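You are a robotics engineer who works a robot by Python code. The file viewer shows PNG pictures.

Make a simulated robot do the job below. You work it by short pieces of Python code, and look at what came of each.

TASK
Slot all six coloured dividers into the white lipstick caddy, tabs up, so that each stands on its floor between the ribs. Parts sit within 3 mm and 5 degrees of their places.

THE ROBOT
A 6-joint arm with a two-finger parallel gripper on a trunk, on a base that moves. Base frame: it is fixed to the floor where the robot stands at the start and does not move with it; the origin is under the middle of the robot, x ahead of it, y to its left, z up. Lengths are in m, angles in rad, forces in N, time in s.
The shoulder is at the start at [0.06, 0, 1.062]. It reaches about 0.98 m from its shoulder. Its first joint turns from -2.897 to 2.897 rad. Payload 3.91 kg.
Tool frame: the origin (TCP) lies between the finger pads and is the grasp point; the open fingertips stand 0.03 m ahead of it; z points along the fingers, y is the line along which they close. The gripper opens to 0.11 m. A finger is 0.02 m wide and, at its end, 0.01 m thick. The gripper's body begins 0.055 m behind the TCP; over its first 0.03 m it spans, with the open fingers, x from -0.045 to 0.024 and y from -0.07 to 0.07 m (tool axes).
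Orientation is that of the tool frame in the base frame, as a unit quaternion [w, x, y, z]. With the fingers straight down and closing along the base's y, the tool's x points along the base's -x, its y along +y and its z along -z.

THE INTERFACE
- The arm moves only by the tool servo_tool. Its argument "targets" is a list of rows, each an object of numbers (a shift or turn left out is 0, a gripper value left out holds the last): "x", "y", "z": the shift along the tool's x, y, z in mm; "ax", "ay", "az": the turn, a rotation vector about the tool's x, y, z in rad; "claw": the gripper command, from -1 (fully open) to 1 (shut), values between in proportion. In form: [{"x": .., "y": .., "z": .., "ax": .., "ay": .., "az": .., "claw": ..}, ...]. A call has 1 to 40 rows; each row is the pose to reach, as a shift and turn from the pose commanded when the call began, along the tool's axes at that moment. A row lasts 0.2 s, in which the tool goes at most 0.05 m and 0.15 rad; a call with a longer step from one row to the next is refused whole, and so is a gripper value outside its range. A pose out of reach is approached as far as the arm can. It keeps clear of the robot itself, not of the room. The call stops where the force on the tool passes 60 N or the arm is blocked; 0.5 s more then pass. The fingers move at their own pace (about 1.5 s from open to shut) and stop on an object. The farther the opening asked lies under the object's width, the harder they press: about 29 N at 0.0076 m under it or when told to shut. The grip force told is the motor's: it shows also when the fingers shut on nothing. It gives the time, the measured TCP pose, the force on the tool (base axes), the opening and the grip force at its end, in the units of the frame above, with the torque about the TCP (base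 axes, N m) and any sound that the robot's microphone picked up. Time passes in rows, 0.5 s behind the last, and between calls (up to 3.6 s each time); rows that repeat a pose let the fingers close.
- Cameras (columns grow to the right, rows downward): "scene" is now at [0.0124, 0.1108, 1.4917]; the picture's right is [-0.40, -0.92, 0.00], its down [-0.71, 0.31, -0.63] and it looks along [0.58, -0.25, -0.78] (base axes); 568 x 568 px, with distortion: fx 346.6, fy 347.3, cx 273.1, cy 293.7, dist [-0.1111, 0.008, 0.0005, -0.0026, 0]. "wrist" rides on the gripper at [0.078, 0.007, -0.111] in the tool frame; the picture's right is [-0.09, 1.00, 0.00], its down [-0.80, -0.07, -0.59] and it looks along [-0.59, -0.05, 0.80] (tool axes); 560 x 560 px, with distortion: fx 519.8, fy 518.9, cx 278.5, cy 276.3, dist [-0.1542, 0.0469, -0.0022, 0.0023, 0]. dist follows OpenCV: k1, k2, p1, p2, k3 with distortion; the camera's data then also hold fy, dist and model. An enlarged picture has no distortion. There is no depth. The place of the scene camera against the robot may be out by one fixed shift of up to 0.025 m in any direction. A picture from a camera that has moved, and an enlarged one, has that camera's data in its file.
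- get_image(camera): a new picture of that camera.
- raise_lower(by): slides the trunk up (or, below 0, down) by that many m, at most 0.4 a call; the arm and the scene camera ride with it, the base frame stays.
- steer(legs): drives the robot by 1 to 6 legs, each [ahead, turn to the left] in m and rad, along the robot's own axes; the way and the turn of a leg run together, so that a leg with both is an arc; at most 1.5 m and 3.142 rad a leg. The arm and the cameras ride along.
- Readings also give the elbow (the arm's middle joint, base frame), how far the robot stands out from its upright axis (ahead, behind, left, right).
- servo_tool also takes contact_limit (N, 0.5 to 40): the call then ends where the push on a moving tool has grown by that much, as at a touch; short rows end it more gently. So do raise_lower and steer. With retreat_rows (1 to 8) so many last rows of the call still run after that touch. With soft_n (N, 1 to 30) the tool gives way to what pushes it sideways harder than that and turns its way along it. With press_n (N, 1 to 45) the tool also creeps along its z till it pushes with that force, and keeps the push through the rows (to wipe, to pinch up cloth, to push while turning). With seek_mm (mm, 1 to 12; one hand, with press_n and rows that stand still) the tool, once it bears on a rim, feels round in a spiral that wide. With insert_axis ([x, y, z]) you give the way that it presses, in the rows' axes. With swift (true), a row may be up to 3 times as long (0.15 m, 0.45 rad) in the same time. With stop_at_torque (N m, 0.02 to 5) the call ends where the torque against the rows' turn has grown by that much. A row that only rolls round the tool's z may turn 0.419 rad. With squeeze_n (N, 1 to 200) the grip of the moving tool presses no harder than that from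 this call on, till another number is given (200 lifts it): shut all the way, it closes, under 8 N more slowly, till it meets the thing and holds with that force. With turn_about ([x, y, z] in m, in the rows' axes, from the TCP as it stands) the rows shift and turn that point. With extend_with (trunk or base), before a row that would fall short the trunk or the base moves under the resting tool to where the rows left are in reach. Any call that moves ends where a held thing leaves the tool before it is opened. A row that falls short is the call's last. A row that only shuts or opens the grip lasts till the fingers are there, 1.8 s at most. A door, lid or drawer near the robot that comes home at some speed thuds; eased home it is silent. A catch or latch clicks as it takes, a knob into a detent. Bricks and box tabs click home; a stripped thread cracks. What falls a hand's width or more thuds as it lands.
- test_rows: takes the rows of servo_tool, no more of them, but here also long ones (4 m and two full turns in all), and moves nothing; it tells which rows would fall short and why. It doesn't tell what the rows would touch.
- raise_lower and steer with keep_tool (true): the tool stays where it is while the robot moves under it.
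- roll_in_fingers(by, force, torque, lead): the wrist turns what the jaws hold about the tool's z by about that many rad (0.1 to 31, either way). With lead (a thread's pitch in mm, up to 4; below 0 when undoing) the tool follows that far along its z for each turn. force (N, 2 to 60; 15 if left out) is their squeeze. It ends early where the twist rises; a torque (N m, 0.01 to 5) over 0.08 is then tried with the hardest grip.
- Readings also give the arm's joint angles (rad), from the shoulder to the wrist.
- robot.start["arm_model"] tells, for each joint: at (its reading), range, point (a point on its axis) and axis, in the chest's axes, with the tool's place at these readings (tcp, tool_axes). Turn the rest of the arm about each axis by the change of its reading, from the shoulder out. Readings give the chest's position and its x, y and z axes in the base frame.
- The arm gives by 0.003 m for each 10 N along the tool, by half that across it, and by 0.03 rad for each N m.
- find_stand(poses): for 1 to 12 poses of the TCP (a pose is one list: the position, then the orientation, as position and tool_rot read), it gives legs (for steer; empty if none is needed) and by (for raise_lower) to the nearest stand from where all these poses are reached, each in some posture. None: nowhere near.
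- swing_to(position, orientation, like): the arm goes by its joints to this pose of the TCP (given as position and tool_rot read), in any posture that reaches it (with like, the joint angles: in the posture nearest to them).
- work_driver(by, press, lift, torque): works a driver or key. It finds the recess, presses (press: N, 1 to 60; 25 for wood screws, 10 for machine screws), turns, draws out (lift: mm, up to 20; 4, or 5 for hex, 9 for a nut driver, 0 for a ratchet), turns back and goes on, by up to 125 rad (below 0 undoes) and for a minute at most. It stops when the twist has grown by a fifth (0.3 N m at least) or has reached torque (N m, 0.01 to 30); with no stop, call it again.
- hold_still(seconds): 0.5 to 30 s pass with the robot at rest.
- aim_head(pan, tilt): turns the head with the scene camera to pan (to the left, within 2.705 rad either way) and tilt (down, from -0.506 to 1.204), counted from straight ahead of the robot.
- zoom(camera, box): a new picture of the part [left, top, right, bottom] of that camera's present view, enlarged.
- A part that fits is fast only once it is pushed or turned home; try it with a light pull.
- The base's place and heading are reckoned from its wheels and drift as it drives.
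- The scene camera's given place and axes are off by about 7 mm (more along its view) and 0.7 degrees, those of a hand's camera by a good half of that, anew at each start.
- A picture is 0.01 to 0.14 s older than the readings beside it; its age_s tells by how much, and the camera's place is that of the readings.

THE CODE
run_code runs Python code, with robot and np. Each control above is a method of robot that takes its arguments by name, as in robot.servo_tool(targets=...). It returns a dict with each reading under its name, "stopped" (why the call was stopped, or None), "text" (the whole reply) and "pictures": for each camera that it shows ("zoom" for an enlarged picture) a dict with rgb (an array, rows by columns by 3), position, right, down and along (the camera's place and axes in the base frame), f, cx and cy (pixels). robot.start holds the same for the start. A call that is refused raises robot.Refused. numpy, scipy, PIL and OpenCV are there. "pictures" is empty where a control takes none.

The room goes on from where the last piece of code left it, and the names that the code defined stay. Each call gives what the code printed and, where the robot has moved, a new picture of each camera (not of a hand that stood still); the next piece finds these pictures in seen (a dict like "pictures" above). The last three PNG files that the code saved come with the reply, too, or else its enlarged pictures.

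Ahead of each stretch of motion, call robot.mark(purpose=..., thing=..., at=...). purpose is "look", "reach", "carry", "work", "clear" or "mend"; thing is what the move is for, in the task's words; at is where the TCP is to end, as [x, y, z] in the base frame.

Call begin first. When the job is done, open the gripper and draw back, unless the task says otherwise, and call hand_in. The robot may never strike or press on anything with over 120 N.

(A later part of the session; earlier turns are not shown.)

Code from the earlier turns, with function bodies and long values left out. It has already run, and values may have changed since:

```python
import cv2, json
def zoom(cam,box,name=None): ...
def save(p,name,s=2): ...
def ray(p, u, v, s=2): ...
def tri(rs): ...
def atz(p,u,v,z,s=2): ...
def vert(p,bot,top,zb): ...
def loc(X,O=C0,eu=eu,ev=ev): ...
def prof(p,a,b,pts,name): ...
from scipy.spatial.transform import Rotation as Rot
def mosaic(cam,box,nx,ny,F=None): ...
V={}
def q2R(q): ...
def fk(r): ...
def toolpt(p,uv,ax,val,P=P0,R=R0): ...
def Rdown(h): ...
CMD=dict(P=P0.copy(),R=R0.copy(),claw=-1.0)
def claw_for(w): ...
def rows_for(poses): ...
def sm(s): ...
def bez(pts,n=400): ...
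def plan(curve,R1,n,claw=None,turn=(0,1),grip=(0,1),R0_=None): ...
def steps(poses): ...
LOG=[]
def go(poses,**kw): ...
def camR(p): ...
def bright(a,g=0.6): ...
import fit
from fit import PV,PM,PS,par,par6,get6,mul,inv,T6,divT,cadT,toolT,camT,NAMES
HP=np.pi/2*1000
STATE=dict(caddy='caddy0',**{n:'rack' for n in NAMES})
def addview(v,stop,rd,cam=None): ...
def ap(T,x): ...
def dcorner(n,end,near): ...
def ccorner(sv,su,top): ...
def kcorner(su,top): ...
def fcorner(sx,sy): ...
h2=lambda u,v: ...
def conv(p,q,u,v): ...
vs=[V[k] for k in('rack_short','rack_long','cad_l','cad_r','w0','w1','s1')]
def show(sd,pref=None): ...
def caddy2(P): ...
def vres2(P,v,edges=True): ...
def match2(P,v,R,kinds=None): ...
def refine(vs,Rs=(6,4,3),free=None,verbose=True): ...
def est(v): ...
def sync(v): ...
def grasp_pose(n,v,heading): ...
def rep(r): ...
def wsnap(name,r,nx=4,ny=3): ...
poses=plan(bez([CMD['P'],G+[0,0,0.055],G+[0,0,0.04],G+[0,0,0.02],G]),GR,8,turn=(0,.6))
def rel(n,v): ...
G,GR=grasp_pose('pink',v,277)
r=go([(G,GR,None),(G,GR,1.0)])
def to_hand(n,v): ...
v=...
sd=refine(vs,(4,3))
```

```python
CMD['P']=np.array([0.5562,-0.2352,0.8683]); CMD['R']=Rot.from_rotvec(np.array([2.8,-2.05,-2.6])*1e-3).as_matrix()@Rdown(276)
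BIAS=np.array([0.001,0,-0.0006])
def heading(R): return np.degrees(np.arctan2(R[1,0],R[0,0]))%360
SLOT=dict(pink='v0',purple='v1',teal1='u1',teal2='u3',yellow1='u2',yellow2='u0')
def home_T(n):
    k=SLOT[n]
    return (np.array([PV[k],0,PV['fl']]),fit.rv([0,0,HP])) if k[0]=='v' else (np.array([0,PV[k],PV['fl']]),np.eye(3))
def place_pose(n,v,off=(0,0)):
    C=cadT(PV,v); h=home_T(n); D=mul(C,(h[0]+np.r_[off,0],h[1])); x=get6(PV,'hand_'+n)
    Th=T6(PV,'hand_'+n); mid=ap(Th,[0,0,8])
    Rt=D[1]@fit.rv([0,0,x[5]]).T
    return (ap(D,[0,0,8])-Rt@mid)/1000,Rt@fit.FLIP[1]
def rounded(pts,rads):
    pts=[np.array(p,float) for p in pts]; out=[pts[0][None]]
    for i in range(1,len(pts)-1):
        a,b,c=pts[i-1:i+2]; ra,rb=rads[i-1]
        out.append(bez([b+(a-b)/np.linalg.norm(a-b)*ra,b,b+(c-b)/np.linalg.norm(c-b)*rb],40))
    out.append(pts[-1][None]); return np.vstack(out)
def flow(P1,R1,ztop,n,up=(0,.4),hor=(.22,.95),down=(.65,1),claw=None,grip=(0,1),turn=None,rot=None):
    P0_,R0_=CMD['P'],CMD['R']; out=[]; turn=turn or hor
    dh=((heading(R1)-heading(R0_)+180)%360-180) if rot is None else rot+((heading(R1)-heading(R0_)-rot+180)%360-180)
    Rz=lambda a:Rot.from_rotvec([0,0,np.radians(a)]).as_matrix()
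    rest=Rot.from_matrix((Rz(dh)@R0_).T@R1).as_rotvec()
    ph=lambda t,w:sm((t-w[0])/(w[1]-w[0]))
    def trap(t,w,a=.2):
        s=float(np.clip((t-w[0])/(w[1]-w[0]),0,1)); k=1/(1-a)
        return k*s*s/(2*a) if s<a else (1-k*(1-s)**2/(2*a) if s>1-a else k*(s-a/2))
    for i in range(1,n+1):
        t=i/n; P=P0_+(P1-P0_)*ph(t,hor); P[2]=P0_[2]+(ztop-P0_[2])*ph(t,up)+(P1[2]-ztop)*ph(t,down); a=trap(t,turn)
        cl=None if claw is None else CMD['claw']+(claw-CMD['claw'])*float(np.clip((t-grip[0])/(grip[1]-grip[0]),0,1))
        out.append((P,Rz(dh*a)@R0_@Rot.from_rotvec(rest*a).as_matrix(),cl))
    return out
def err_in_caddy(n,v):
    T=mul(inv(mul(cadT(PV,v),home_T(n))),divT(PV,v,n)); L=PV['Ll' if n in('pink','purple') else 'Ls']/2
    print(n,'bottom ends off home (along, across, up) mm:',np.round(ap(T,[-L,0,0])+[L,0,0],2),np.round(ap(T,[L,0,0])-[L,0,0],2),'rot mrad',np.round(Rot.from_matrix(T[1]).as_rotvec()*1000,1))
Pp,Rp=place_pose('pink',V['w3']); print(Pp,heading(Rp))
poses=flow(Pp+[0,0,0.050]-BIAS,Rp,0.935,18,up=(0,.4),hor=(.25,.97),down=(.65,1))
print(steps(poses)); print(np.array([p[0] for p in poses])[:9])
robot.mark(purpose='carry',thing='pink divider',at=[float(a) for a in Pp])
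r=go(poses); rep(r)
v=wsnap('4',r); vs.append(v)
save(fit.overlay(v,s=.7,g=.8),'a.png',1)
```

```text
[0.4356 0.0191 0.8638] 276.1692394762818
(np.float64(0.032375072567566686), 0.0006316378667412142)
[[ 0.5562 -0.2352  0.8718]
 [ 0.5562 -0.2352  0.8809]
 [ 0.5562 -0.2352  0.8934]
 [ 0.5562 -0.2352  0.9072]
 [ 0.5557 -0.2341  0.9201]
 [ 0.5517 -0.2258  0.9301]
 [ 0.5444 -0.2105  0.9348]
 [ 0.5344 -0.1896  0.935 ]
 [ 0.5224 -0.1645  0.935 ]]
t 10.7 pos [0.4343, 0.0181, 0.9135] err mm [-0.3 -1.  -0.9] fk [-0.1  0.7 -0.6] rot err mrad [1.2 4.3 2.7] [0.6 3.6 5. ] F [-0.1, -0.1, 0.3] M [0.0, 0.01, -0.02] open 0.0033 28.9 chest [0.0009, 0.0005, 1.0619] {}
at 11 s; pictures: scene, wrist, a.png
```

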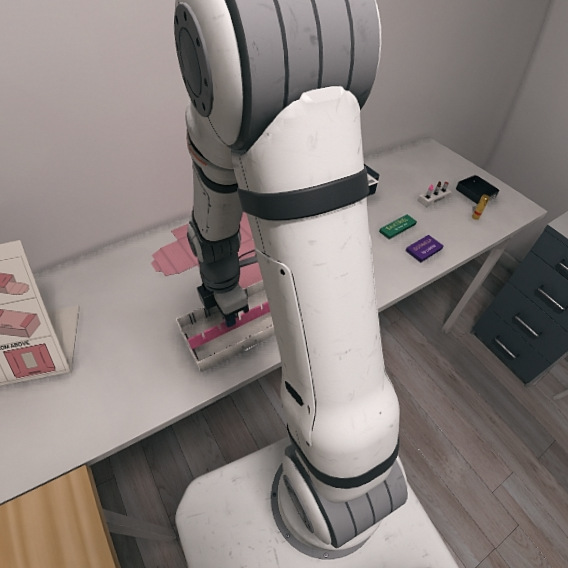

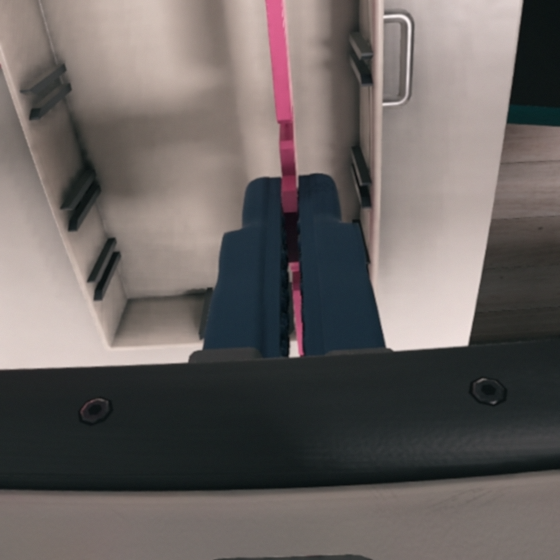

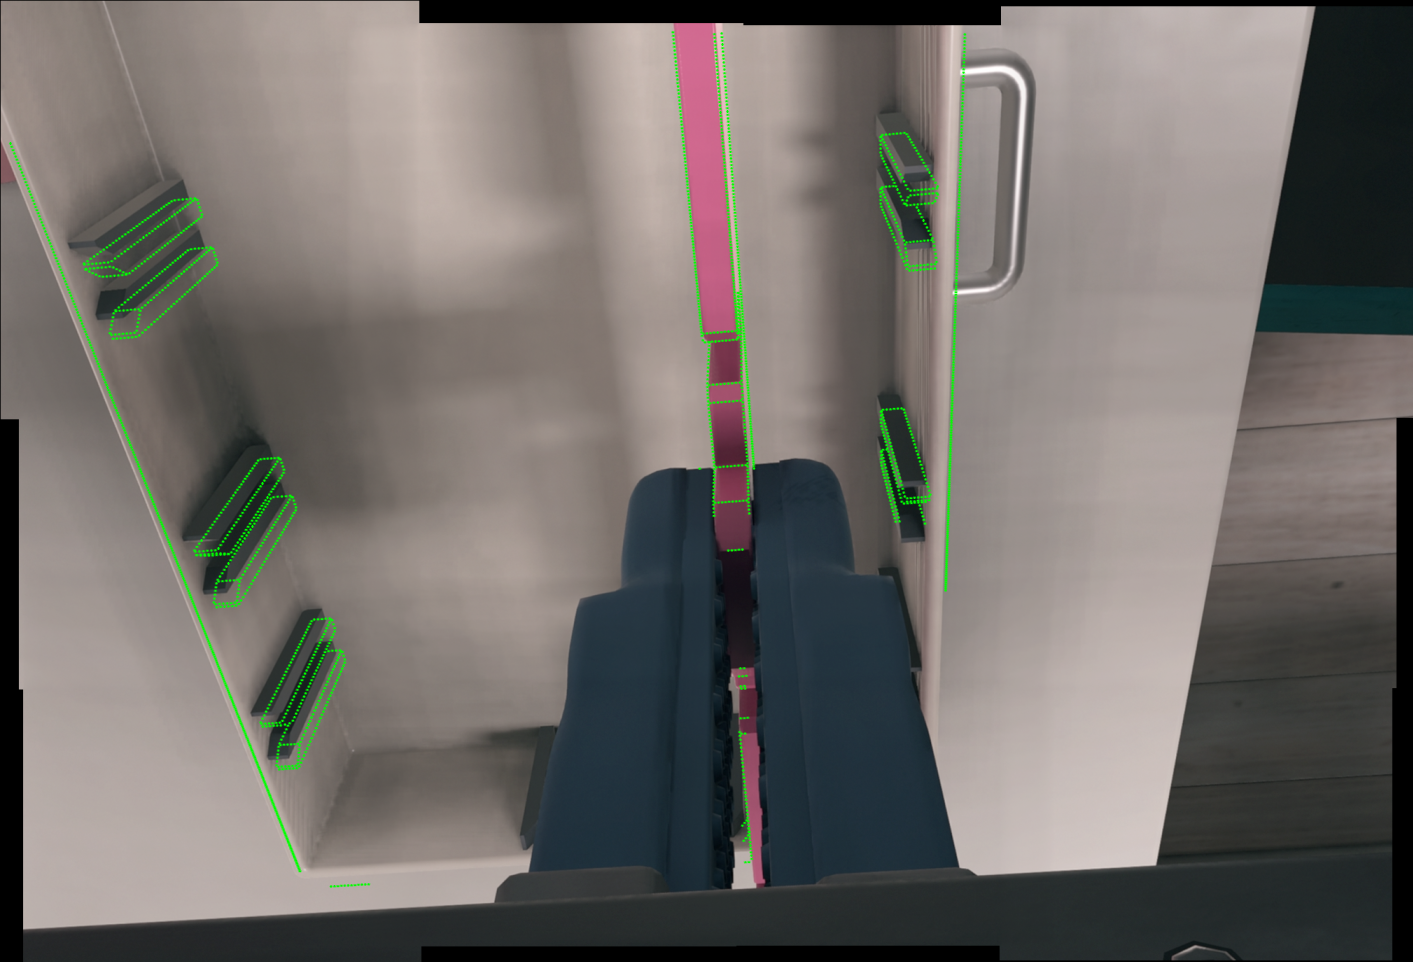

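```python
def coarse(v,pref=None,rng=(5,5,3),step=.5,kinds=None):
    S=fit.samples(PV,v); held=[n for n in NAMES if v['state'][n].startswith('hand')]
    ok=~np.isin(S['kind'],held+['pad']) if kinds is None else np.isin(S['kind'],kinds)
    A=np.concatenate([X for k,X in fit.world(PV,v)]); X=(A[S['a']]*(1-S['t'])+A[S['b']]*S['t']+S['rn']*PV['wr'])[ok]; nr=np.c_[-S['tg'][:,1],S['tg'][:,0]][ok]
    g=cv2.GaussianBlur((255*(v['rgb']/255.)**.6).astype(np.float32),(0,0),2); gx=cv2.Sobel(g,cv2.CV_32F,1,0)/8; gy=cv2.Sobel(g,cv2.CV_32F,0,1)/8
    T=camT(PV,v); h,w=g.shape[:2]; best=(-1,None)
    for dx in np.arange(-rng[0],rng[0]+.01,step):
        for dy in np.arange(-rng[1],rng[1]+.01,step):
            for dz in np.arange(-rng[2],rng[2]+.01,step):
                uv=np.rint(fit.proj(T,v,X+[dx,dy,dz])[0]).astype(int); a=uv[:,1].clip(0,h-1); b=uv[:,0].clip(0,w-1)
                s=np.sqrt(np.linalg.norm(gx[a,b]*nr[:,:1]+gy[a,b]*nr[:,1:],axis=1).clip(0,15)).mean()
                if s>best[0]: best=(s,np.array([dx,dy,dz]))
    print('coarse',best)
    for k,d in zip('xyz',best[1]):
        if pref is None: PV['tcp_'+v['stop']+'.'+k]-=d
        else: PV[pref+'.'+k]+=d
v=V['w4']; coarse(v)
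for k in 'xyz': PS['tcp_4.'+k]=5
sd=refine([v],(8,5,4),free=lambda n:n.startswith(('tcp_','hand_'))); show(sd)
for k in 'xyz': PS['tcp_4.'+k]=.5
sd=refine(vs,(5,4,3)); 
s=mosaic('scene',[172,272,282,382],2,2); V['s4']=addview(s,'4',r)
show(sd); err_in_caddy('pink',v)
save(fit.overlay(v,s=.7,g=.8),'a.png',1); save(fit.overlay(s,s=1.2,g=.8),'b.png',1)
```

```text
coarse (np.float64(2.5686602727949475), array([ 1. , -3.5,  1.5]))
[('4', 1048, 0.34)]
hand_pink.x=22.26(0.33)  hand_pink.y=-0.23(0.05)  hand_pink.z=-61.01(0.50)  hand_pink.a=7.19(1.61)  hand_pink.b=1.78(6.36)  hand_pink.c=-3141.75(1.25)  tcp_4.x=-0.92(0.12)  tcp_4.y=3.23(0.12)  tcp_4.z=-1.00(0.12)  tcp_4.a=-0.28(1.12)  tcp_4.b=0.95(1.33)  tcp_4.c=0.49(0.57)
[('0', 886, 0.26), ('0', 764, 0.23), ('0', 320, 0.38), ('0', 361, 0.18), ('0', 156, 0.2), ('1', 1628, 0.52), ('1', 444, 0.23), ('2', 1583, 0.29), ('3', 1418, 0.32), ('4', 1033, 0.28)]
zt=800.72(0.72)  hb=6.76(0.32)  H=35.75(0.22)  t=3.94(0.02)  Ll=230.18(0.63)  Ls=122.15(0.30)  sw=5.01(0.08)  sc=1.53(0.08)  sd=18.29(0.20)  bc=1.70(0.71)  bcz=1.98(0.72)  tw=23.96(0.11)  th=13.02(0.10)  tc=3.97(0.08)  tabl=21.89(0.16)  tabs=-9.01(0.10)  u0=-55.10(0.25)  u1=-2.15(0.16)  u2=45.95(0.17)  u3=83.05(0.24)  v0=-30.02(0.12)  v1=12.01(0.09)  Wi=124.32(0.34)  Li=232.14(0.55)  wt=2.99(0.11)  Hc=41.89(0.45)  fl=3.81(0.40)  wr=1.12(0.34)  rg=5.12(0.12)  rw=3.08(0.08)  rh=39.77(0.37)  rcw=2.23(0.15)  rch=4.05(0.42)  rd=4.07(0.08)  fx=9.70(0.06)  fz=30.21(0.45)  fdy=0.89(0.13)  pitch=28.08(0.07)  kg=5.23(0.99)  kl=99.46(0.71)  kw=12.97(0.06)  kh=18.60(0.32)  wc.x=74.37(0.30)  wc.y=3.87(0.21)  wc.z=-106.46(0.62)  wc.a=10.25(1.09)  wc.b=3.19(1.16)  wc.c=-1.15(1.06)  sc.x=9.15(1.56)  sc.y=-11.03(1.75)  sc.z=-8.15(1.95)  sc.a=7.02(1.79)  sc.b=0.63(1.99)  sc.c=-6.93(1.44)  caddy0.x=468.61(0.35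)  caddy0.y=-2.44(0.55)  caddy0.c=109.42(1.39)  rack.x=559.42(0.57)  rack.y=-257.80(0.49)  rack.c=105.35(1.37)  rack_pink.x=559.65(0.28)  rack_pink.y=-257.54(0.40)  rack_pink.a=4.26(1.69)  rack_pink.c=1675.45(1.36)  rack_purple.x=587.75(0.32)  rack_purple.y=-254.84(0.40)  rack_purple.a=1.84(2.93)  rack_purple.c=-1466.71(1.60)  rack_teal1.x=615.52(0.34)  rack_teal1.y=-251.78(0.39)  rack_teal1.a=0.75(2.98)  rack_teal1.c=-1466.34(1.47)  rack_yellow1.x=643.48(0.39)  rack_yellow1.y=-248.88(0.40)  rack_yellow1.a=-2.43(3.57)  rack_yellow1.c=1676.25(1.80)  rack_teal2.x=671.41(0.46)  rack_teal2.y=-245.95(0.42)  rack_teal2.a=-2.56(4.88)  rack_teal2.c=1676.95(2.71)  rack_yellow2.x=699.21(0.54)  rack_yellow2.y=-243.05(0.45)  rack_yellow2.a=3.13(7.11)  rack_yellow2.c=-1466.29(4.44)  tcp_0.x=0.03(0.47)  tcp_0.y=-0.08(0.47)  tcp_0.z=-0.02(0.47)  tcp_0.a=-0.35(1.40)  tcp_0.b=-0.04(1.26)  tcp_0.c=-0.12(1.40)  op_0=109.99(0.27)  tcp_1.x=-0.36(0.28)  tcp_1.y=-0.62(0.29)  tcp_1.z=-0.25(0.29)  tcp_1.a=-0.29(1.20)  tcp_1.b=-1.23(1.01)  tcp_1.c=-0.67(0.87)  op_1=19.37(0.22)  sc_1.x=0.01(0.29)  sc_1.y=-0.00(0.29)  sc_1.z=-0.00(0.29)  sc_1.a=0.01(0.68)  sc_1.b=-0.07(0.46)  sc_1.c=0.00(0.72)  tcp_2.x=-0.13(0.27)  tcp_2.y=0.07(0.28)  tcp_2.z=0.69(0.27)  tcp_2.a=0.08(1.11)  tcp_2.b=0.25(0.97)  tcp_2.c=1.06(0.87)  op_2=19.37(0.22)  tcp_3.x=0.55(0.27)  tcp_3.y=0.09(0.29)  tcp_3.z=0.05(0.27)  tcp_3.a=0.37(1.11)  tcp_3.b=0.43(1.00)  tcp_3.c=-0.06(0.91)  op_3=3.30(0.30)  hand_pink.x=22.17(0.38)  hand_pink.y=-0.24(0.07)  hand_pink.z=-60.68(0.57)  hand_pink.a=9.12(1.78)  hand_pink.b=0.73(6.11)  hand_pink.c=-3140.71(1.38)  tcp_4.x=-0.09(0.38)  tcp_4.y=0.58(0.44)  tcp_4.z=-0.47(0.35)  tcp_4.a=-0.21(1.23)  tcp_4.b=1.05(1.30)  tcp_4.c=0.35(1.14)  op_4=3.30(0.30)
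pink bottom ends off home (along, across, up) mm: [ 2.66  1.97 47.73] [ 2.65  2.73 47.85] rot mrad [14.  -0.5  3.3]
at 11 s; pictures: a.png, b.png
```

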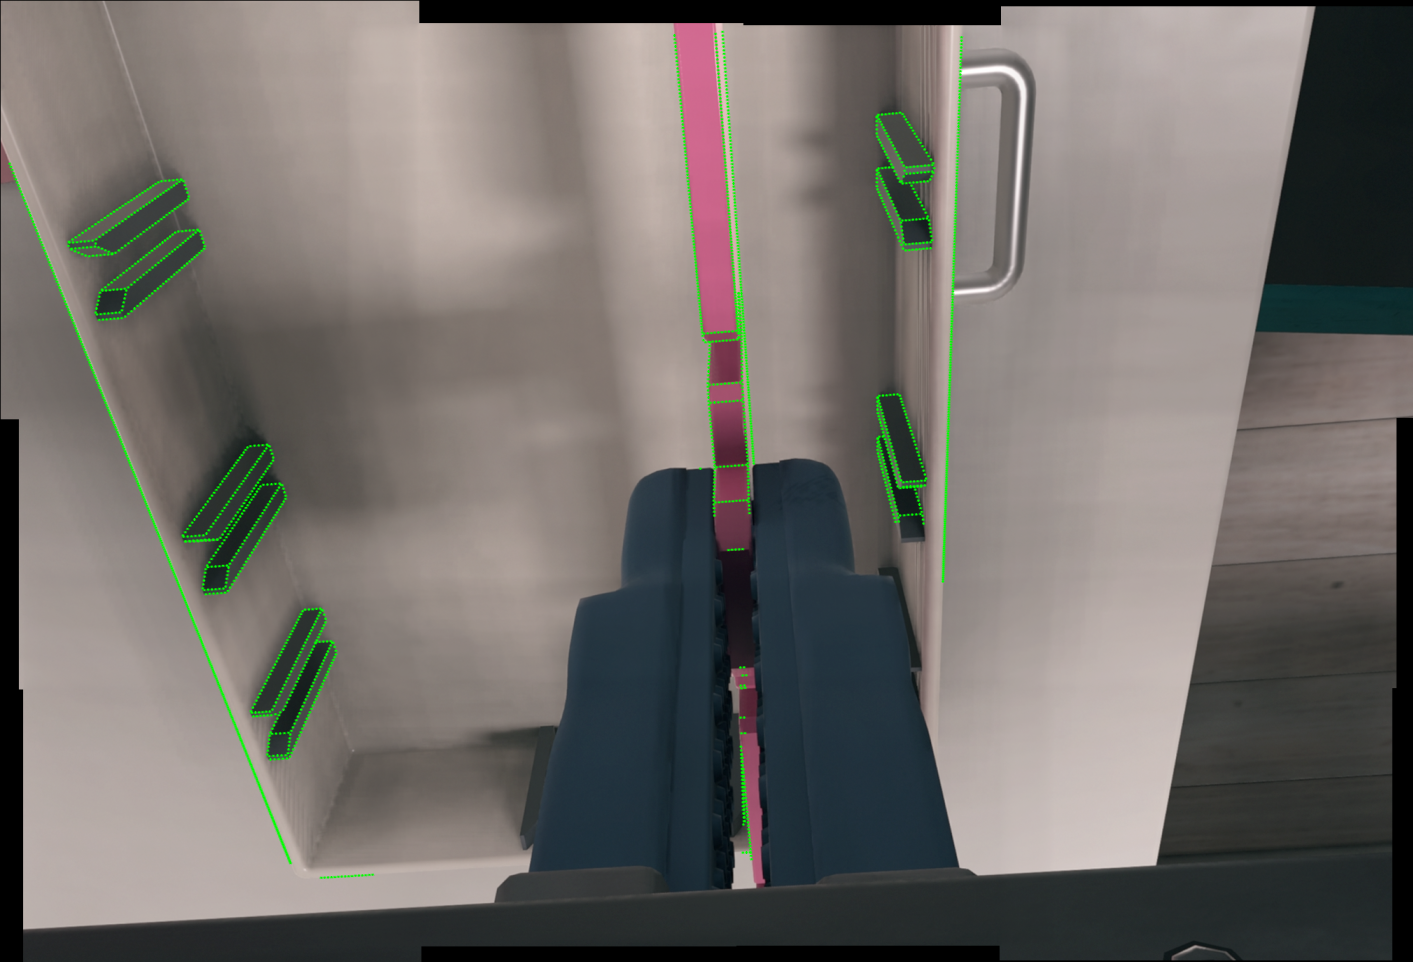

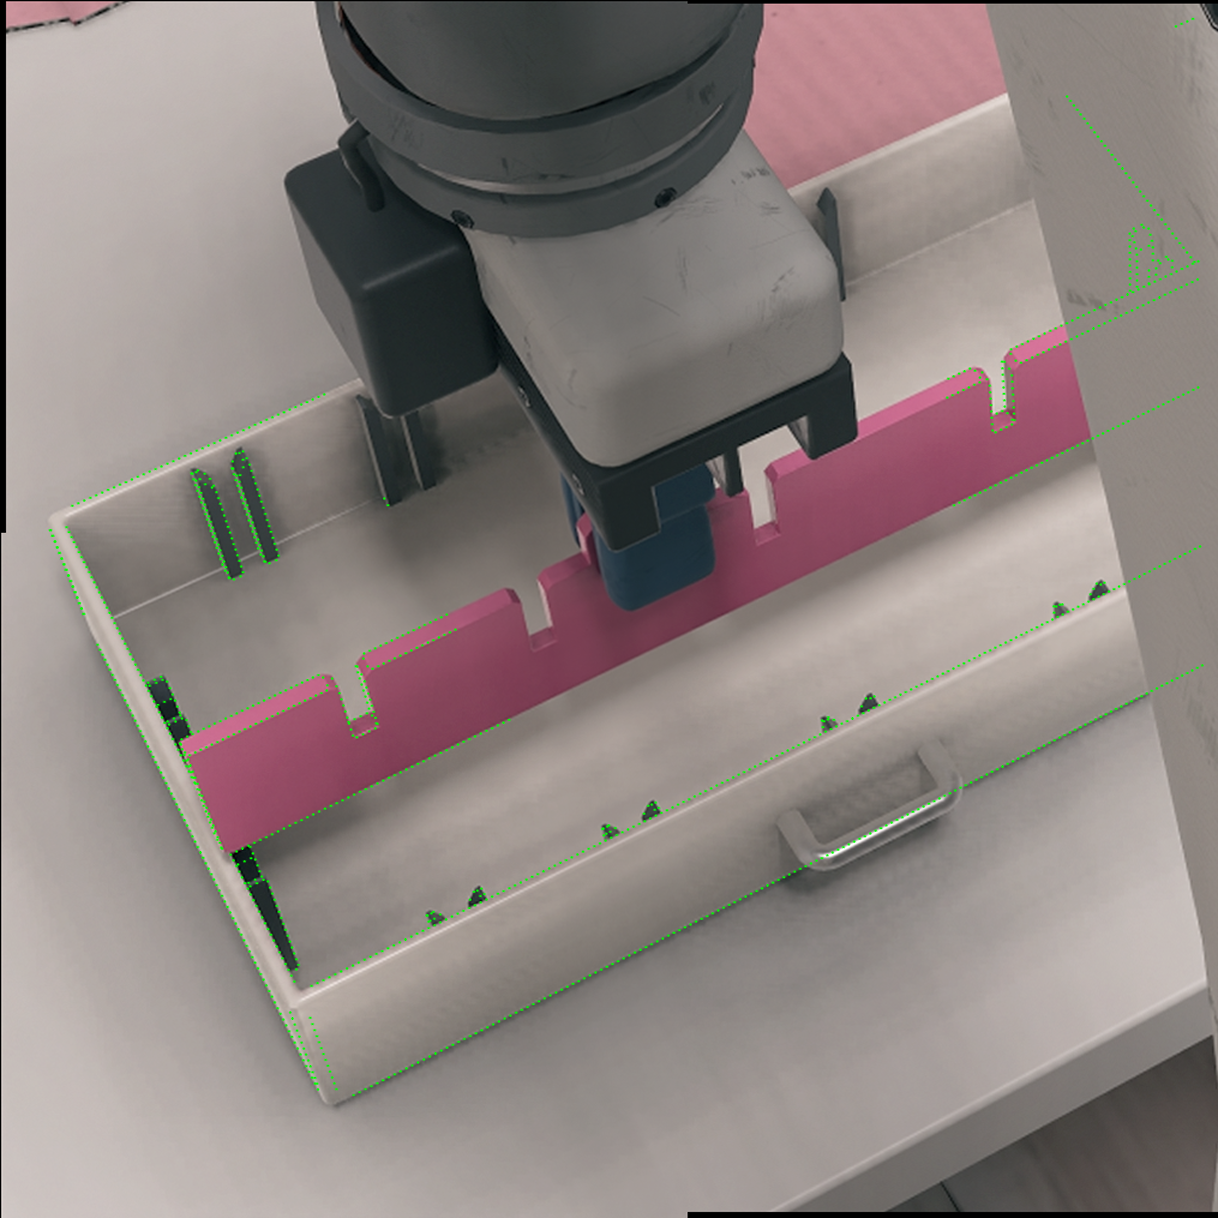

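```python
def armmask(s):
    rd=s['read']; sh=np.array(rd['chest position'])+[.06,0,0]; el=np.array(rd['elbow']); wr=np.array(rd['position'])+[0,0,.205]
    h,w=s['rgb'].shape[:2]; T=camT(PV,s); yy,xx=np.mgrid[:h:4,:w:4]; D=np.stack([(xx-s['cx'])/s['f'],(yy-s['cy'])/s['f'],np.ones_like(xx,float)],-1)@T[1].T; D/=np.linalg.norm(D,axis=-1,keepdims=True)
    m=np.ones(D.shape[:2],bool)
    for a,b,rad in((sh,el,.058),(el,wr,.05)):
        for t in np.linspace(0,1,25): m&=np.linalg.norm(np.cross(D,(a+(b-a)*t)-T[0]/1000),axis=-1)>rad
    s['mask']&=cv2.resize(m.astype(np.uint8),(w,h),interpolation=cv2.INTER_NEAREST)>0
def ssnap(name,r,box=[172,272,282,382]):
    s=mosaic('scene',box,2,2); V['s'+name]=addview(s,name,r); armmask(s); return s
armmask(s); vs.append(s)
for n,x in dict(u0=-55,u1=-2,u2=46,u3=83,v0=-30,v1=12,Wi=124,Li=232,wt=3,fl=4,H=36,Hc=42,t=4,tw=24,th=13,tabl=22,tabs=-9,pitch=28).items(): PM[n]=x; PS[n]=.15
sd=refine(vs,(4,3,3)); show(sd,('Ll','Ls','Li','Wi','rg','sw','sd','hb','zt','wc','caddy','hand','tcp_4','sc_4')); err_in_caddy('pink',v)
save(fit.overlay(v,box=[900,30,1200,780],s=1.6,g=.8),'a.png',1)
```

```text
[('0', 888, 0.28), ('0', 763, 0.24), ('0', 319, 0.3), ('0', 360, 0.18), ('0', 155, 0.17), ('1', 1626, 0.51), ('1', 443, 0.23), ('2', 1588, 0.28), ('3', 1456, 0.32), ('4', 1033, 0.26), ('4', 364, 0.26)]
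zt=800.75(0.62)  hb=6.65(0.26)  Ll=229.97(0.49)  Ls=121.99(0.22)  sw=5.01(0.08)  sd=18.40(0.17)  Wi=124.06(0.12)  Li=231.99(0.14)  rg=5.10(0.12)  wc.x=74.32(0.29)  wc.y=3.83(0.21)  wc.z=-106.29(0.55)  wc.a=10.09(1.06)  wc.b=3.02(1.12)  wc.c=-1.26(1.05)  caddy0.x=468.63(0.34)  caddy0.y=-2.63(0.40)  caddy0.c=109.55(1.35)  hand_pink.x=22.37(0.33)  hand_pink.y=-0.22(0.06)  hand_pink.z=-60.64(0.52)  hand_pink.a=8.11(1.65)  hand_pink.b=1.21(4.86)  hand_pink.c=-3140.47(1.37)  tcp_4.x=-0.04(0.36)  tcp_4.y=0.53(0.34)  tcp_4.z=-0.49(0.32)  tcp_4.a=-0.30(1.20)  tcp_4.b=0.87(1.25)  tcp_4.c=0.32(1.09)  sc_4.x=0.03(0.28)  sc_4.y=-0.00(0.28)  sc_4.z=-0.01(0.29)  sc_4.a=-0.08(0.61)  sc_4.b=0.08(0.40)  sc_4.c=0.09(0.77)
pink bottom ends off home (along, across, up) mm: [ 2.58  1.91 47.59] [ 2.58  2.7  47.57] rot mrad [12.8  0.1  3.4]
at 11 s; pictures: a.png
```

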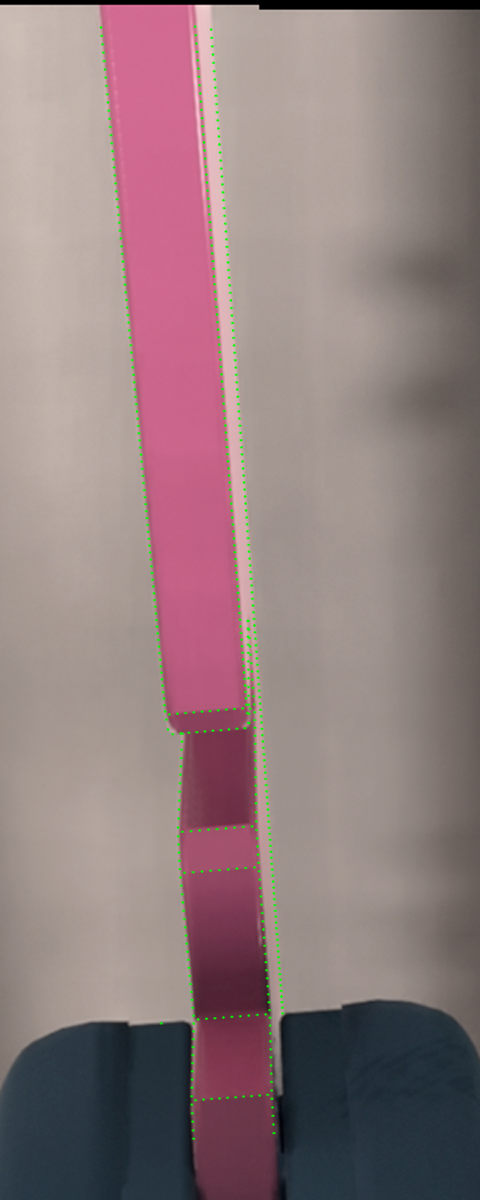

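```python
def aligned(n,v,h,gain=(.5,.7,.8),off=(0,0)):
    Hm=mul(cadT(PV,v),home_T(n)); D=divT(PV,v,n); T=mul(inv(Hm),D)
    rvec=-Rot.from_matrix(T[1]).as_rotvec()*np.array(gain); Q=Rot.from_rotvec(Hm[1]@rvec).as_matrix()
    a=ap(D,[0,0,8])/1000; b=ap(Hm,[off[0],off[1],8+h])/1000
    return b+Q@(CMD['P']-a),Q@CMD['R']
def look(name,r,n=None,scene=True,do_coarse=True,extra=(),sbox=[172,272,282,382]):
    v=wsnap(name,r); new=[v]
    if do_coarse: coarse(v,rng=(2.5,2.5,2))
    fr=lambda k:k.startswith(('tcp_','sc_')+tuple(extra))
    refine([v],(8,5),free=fr,verbose=False)
    if scene: new.append(ssnap(name,r,sbox))
    sd=refine(new,(6,4,3),free=fr); show(sd); vs.extend(new)
    if n: err_in_caddy(n,v)
    save(fit.overlay(v,s=.55,g=.7),'a.png',1)
    if scene: save(fit.overlay(new[1],s=1,g=.8),'b.png',1)
    return v
P1,R1=aligned('pink',v,40.5)
poses=plan(np.array([CMD['P'],P1]),R1,3)
r=go(poses); rep(r)
v=look('5',r,'pink')
```

```text
t 11.9 pos [0.4364, 0.016, 0.906] err mm [-0.4 -0.7 -1.3] fk [-0.   1.1 -1.1] rot err mrad [-3.3  0.6 -3. ] [-1.8  0.7 -2.8] F [-0.2, 0.0, -0.1] M [0.04, -0.01, -0.01] open 0.0033 29.0 chest [0.0008, 0.0004, 1.0619] {}
coarse (np.float64(2.6768340558610233), array([ 0. , -1. ,  0.5]))
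[('5', 1072, 0.32), ('5', 358, 0.21)]
tcp_5.x=0.07(0.09)  tcp_5.y=0.91(0.10)  tcp_5.z=-0.42(0.09)  tcp_5.a=0.12(1.03)  tcp_5.b=1.26(1.09)  tcp_5.c=2.05(0.50)  sc_5.x=0.02(0.28)  sc_5.y=0.00(0.28)  sc_5.z=-0.02(0.29)  sc_5.a=-0.04(0.59)  sc_5.b=0.08(0.37)  sc_5.c=0.11(0.75)
pink bottom ends off home (along, across, up) mm: [ 0.44  0.43 40.61] [ 0.43 -0.58 39.84] rot mrad [ 3.9  3.4 -4.4]
at 12 s; pictures: scene, wrist, a.png, b.png
```

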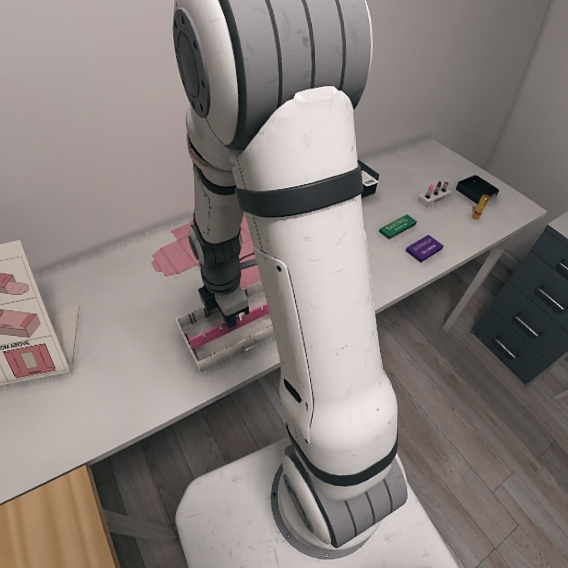

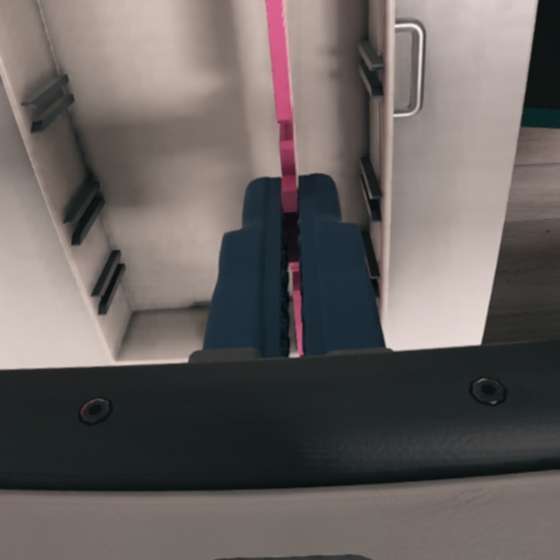

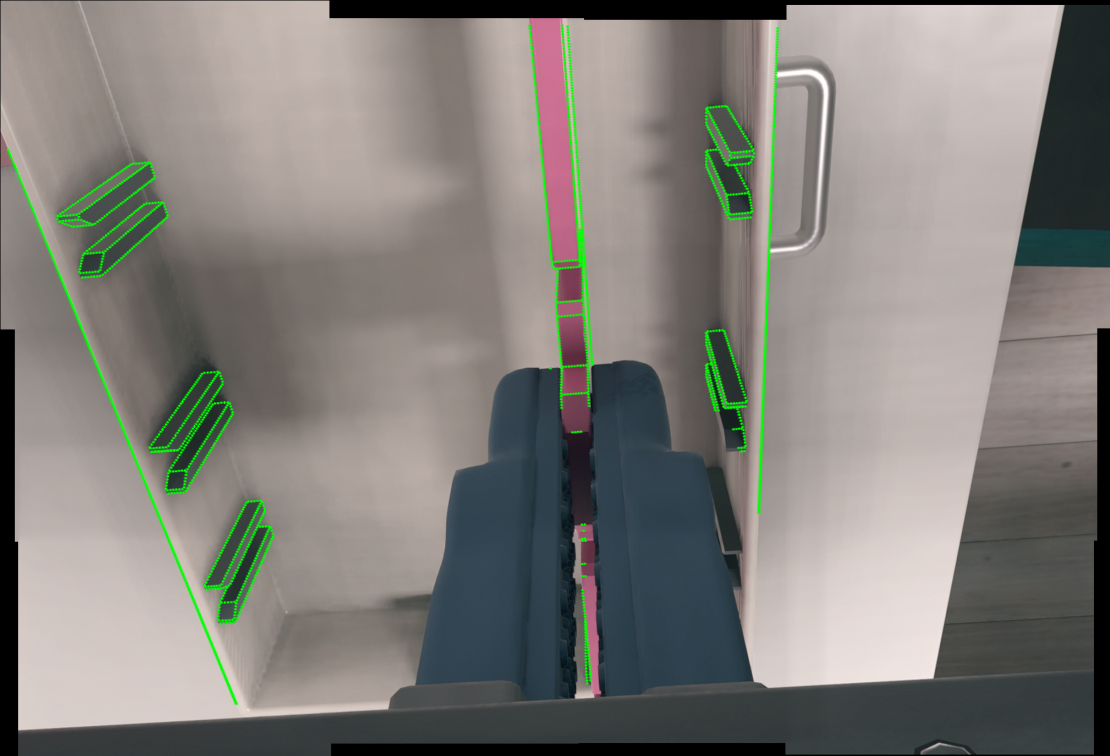

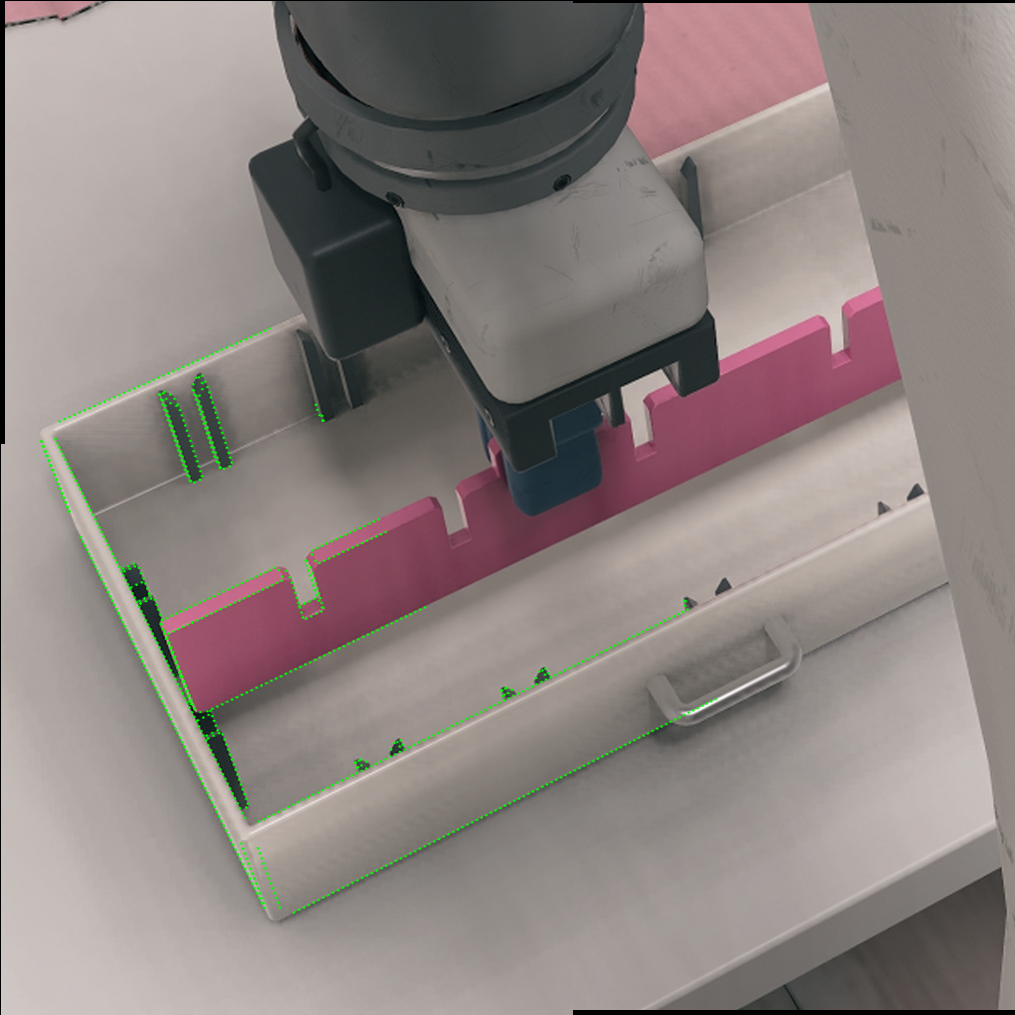

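```python
def insert(n,v,hs,gain=(0,0,.3),limit=4,off=(0,0)):
    poses=[aligned(n,v,h,gain,off)+(None,) for h in hs]
    r=go(poses,contact_limit=limit); rep(r); return r
r=insert('pink',v,[38,35,31,26,21,16,11,6.5,3.5,1.5,0,-1,-2])
print(r['text'])
v=look('6',r,'pink')
```

```text
STOPPED stopped in row 13: the force on the tool changed by as much as was asked; the commanded pose now lies on the row's line, as far along as the tool got
t 15.3 pos [0.437, 0.0162, 0.8656] err mm [0. 0. 0.] fk [1.2 1.  0.3] rot err mrad [0. 0. 0.] [-0.4 -1.5  1.4] F [-0.1, -0.4, 1.3] M [0.13, 0.0, 0.04] open 0.0033 28.4 chest [0.0008, 0.0004, 1.0619] {}
t: 15.3
position: [0.437, 0.0162, 0.8656]
tool_rot: [-0.002, 0.743, -0.67, 0.001]
ft_force: [-0.1, -0.4, 1.3]
wrist_torque: [0.13, 0.0, 0.04]
opening: 0.0033
grasp_force: 28.4
joint angles: [-0.044, 0.459, 0.0, 2.323, 0.003, 0.354, -1.634]
elbow: [0.2715, 0.0066, 1.4052]
joints allow a turn about the tool's z of: [4.538, -1.396]
trunk travel left (down, up): [-0.487, 0.123]
robot x, y, heading: [-0.0018, -0.0028, 0.002]
stands out: [0.495, 0.26, 0.263, 0.263]
chest position: [0.0008, 0.0004, 1.0619]
chest axes: [[1.0, 0.0, 0.0], [0.0, 1.0, 0.0], [0.0, 0.0, 1.0]]
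head pan, tilt: [-0.415, 0.888]
stopped in row 13: the force on the tool changed by as much as was asked; the commanded pose now lies on the row's line, as far along as the tool got
coarse (np.float64(2.250981184092704), array([0.5, 0. , 0.5]))
[('6', 915, 0.25), ('6', 303, 0.26)]
tcp_6.x=-0.20(0.06)  tcp_6.y=0.18(0.06)  tcp_6.z=-0.47(0.10)  tcp_6.a=0.12(1.12)  tcp_6.b=1.25(1.12)  tcp_6.c=1.17(0.54)  sc_6.x=-0.02(0.28)  sc_6.y=0.02(0.28)  sc_6.z=-0.03(0.29)  sc_6.a=0.12(0.59)  sc_6.b=0.40(0.37)  sc_6.c=0.32(0.77)
pink bottom ends off home (along, across, up) mm: [ 0.08  0.04 -0.29] [ 0.08 -0.72 -0.3 ] rot mrad [ 4.3  0.  -3.3]
at 15 s; pictures: scene, wrist, a.png, b.png
```

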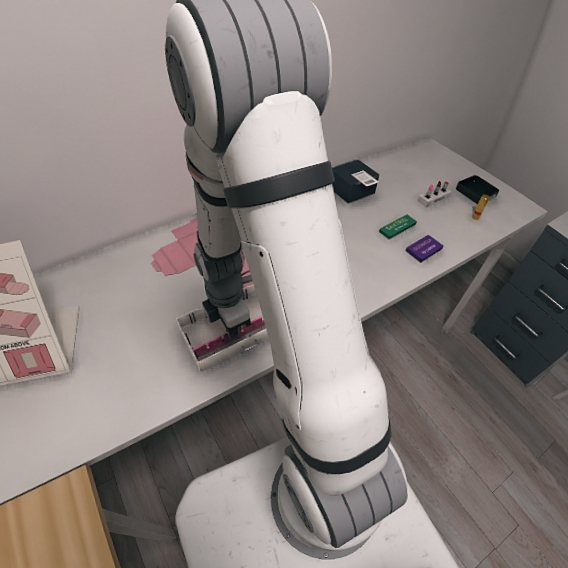

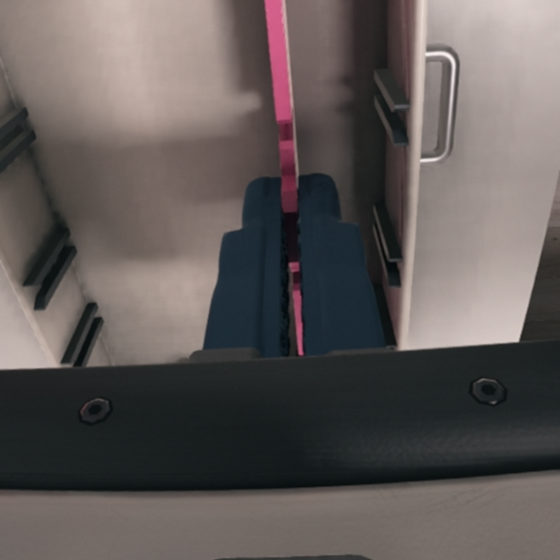

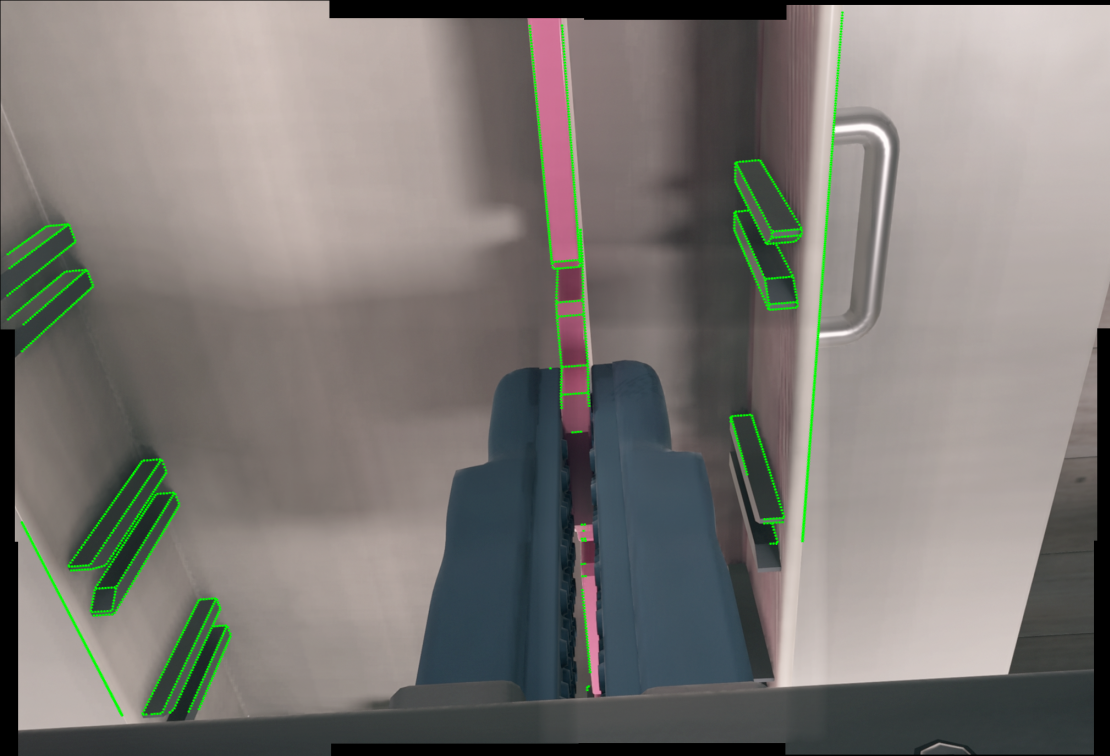

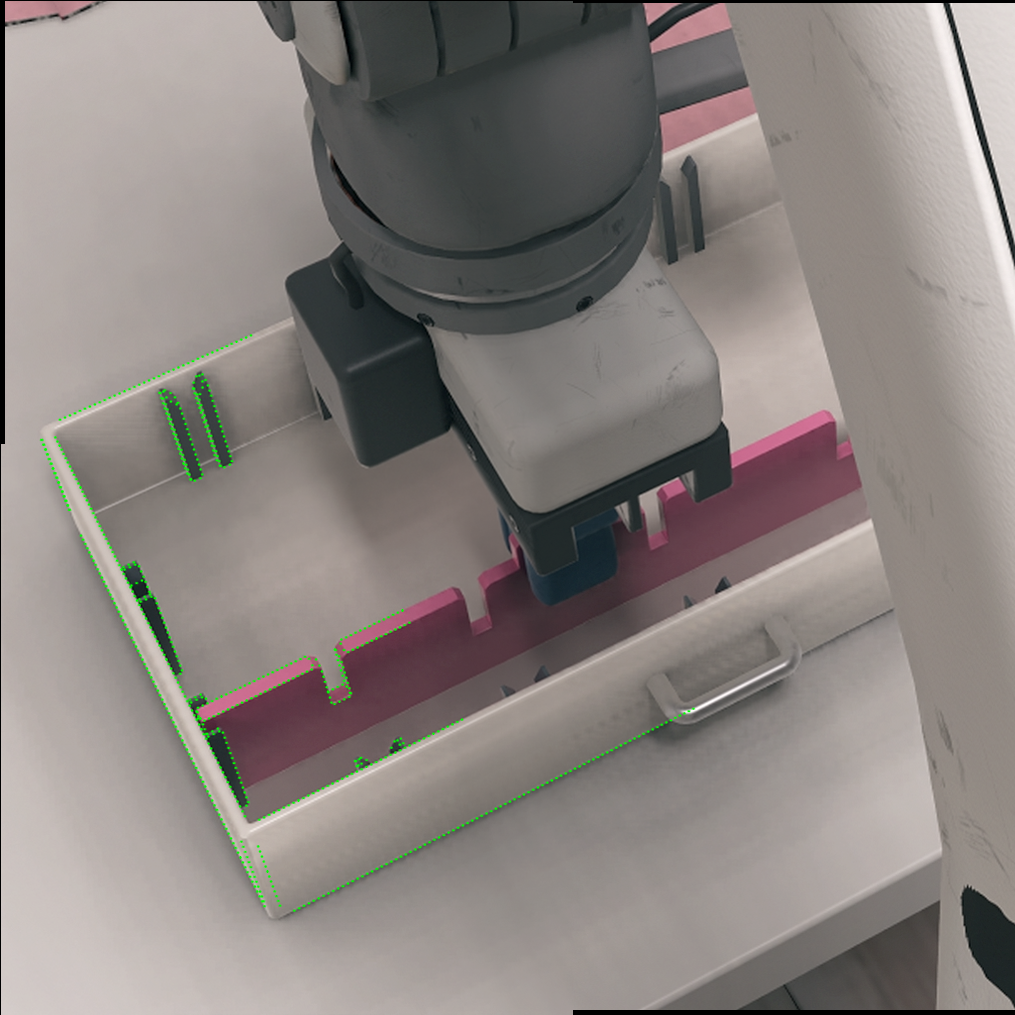

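```python
def go(poses,**kw):
    r=robot.servo_tool(targets=rows_for(poses),**kw)
    if r['stopped'] is None:
        CMD['P']=np.array(poses[-1][0],float);CMD['R']=poses[-1][1].copy(); done=poses
    else:
        import re
        print('STOPPED',r['stopped']); m=re.search(r'row (\d+)',r['stopped']); i=int(m.group(1))-1 if m else len(poses)-1
        a=poses[i-1][0] if i else CMD['P']; b=poses[i][0]; d=b-a; s=((np.array(r['position'])-a)@d)/max(d@d,1e-12)
        CMD['P']=a+d*s; CMD['R']=poses[i][1].copy(); done=poses[:i+1]
        if np.linalg.norm(CMD['P']-r['position'])>0.003: CMD['P']=np.array(r['position']); CMD['R']=q2R(r['tool_rot'])
    for p in done:
        if p[2] is not None: CMD['claw']=p[2]
    r['cmdP']=CMD['P'].copy(); r['cmdR']=CMD['R'].copy(); LOG.append(r)
    return r
CMD['P'],CMD['R']=LOG[-2]['cmdP'].copy(),LOG[-2]['cmdR'].copy()
P_,R_=aligned('pink',V['w5'],0,(0,0,.3)); P_[2]=LOG[-1]['position'][2]; CMD['P'],CMD['R']=P_,R_; print(P_)
BIAS=np.array([0.0005,0,-0.0009])
NC=[0]
def new_caddy():
    old=STATE['caddy']; NC[0]+=1; STATE['caddy']='caddy%d'%NC[0]; par6(STATE['caddy'],get6(PV,old),[2,2,0,0,0,15])
def to_caddy(n):
    h=home_T(n); par6('cad_'+n,[h[0][0],h[0][1],0,0,0,HP if SLOT[n][0]=='v' else 0],[1,1,1,15,10,8]); STATE[n]='cad'; new_caddy()
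OPEN=claw_for(0.016)
def release(n,thing):
    P,R=CMD['P'].copy(),CMD['R'].copy()
    robot.mark(purpose='clear',thing=thing,at=[float(a) for a in P])
    r=go([(P,R,OPEN)]); rep(r); to_caddy(n); return r
def reach(n,thing,hd,rot,nrows,vref,ztop=0.925):
    G,GR=grasp_pose(n,vref,hd)
    poses=flow(G+[0,0,0.028]-BIAS,GR,ztop,nrows,up=(0,.35),hor=(.2,.95),down=(.65,1),rot=rot)
    print(G,steps(poses)); robot.mark(purpose='reach',thing=thing,at=[float(a) for a in G])
    r=go(poses); rep(r); return r
r=release('pink','pink divider')
assert 0.011<r['opening']<0.02
r=reach('teal2','teal divider',276,0,18,V['w6'])
v=look('7',r,scene=False); print(rel('teal2',v))
```

```text
[0.4367 0.0162 0.8656]
t 16.1 pos [0.4371, 0.0162, 0.8654] err mm [ 0.4 -0.  -0.2] fk [1.5 1.  0.2] rot err mrad [ 0.9  2.2 -3. ] [ 0.5  0.8 -1.6] F [-0.2, 0.4, -0.5] M [0.0, -0.04, 0.01] open 0.0161 0.0 chest [0.0008, 0.0004, 1.0619] {'mean force': [-0.06, -0.2, 0.45]}
[ 0.6721 -0.2549  0.8688] (np.float64(0.039761098588219024), 0.0005940817717368323)
t 20.1 pos [0.6724, -0.2534, 0.8966] err mm [ 0.8  1.5 -1.1] fk [1.  0.  0.2] rot err mrad [ 3.  -2.7 -2.9] [ 0.8 -4.1 -2.4] F [-0.1, 0.3, -0.2] M [0.02, 0.03, -0.03] open 0.0161 0.1 chest [0.0009, 0.0004, 1.0619] {}
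coarse (np.float64(2.9914085967158432), array([ 0. ,  1.5, -0.5]))
[('7', 1595, 0.73)]
tcp_7.x=-0.20(0.06)  tcp_7.y=-1.16(0.09)  tcp_7.z=0.14(0.07)  tcp_7.a=-0.26(1.03)  tcp_7.b=-0.17(0.77)  tcp_7.c=0.23(0.48)
[   -8.5827    -0.4063   -89.3507     0.7423     1.2368 -3139.1822]
at 20 s; pictures: scene, wrist, a.png
```

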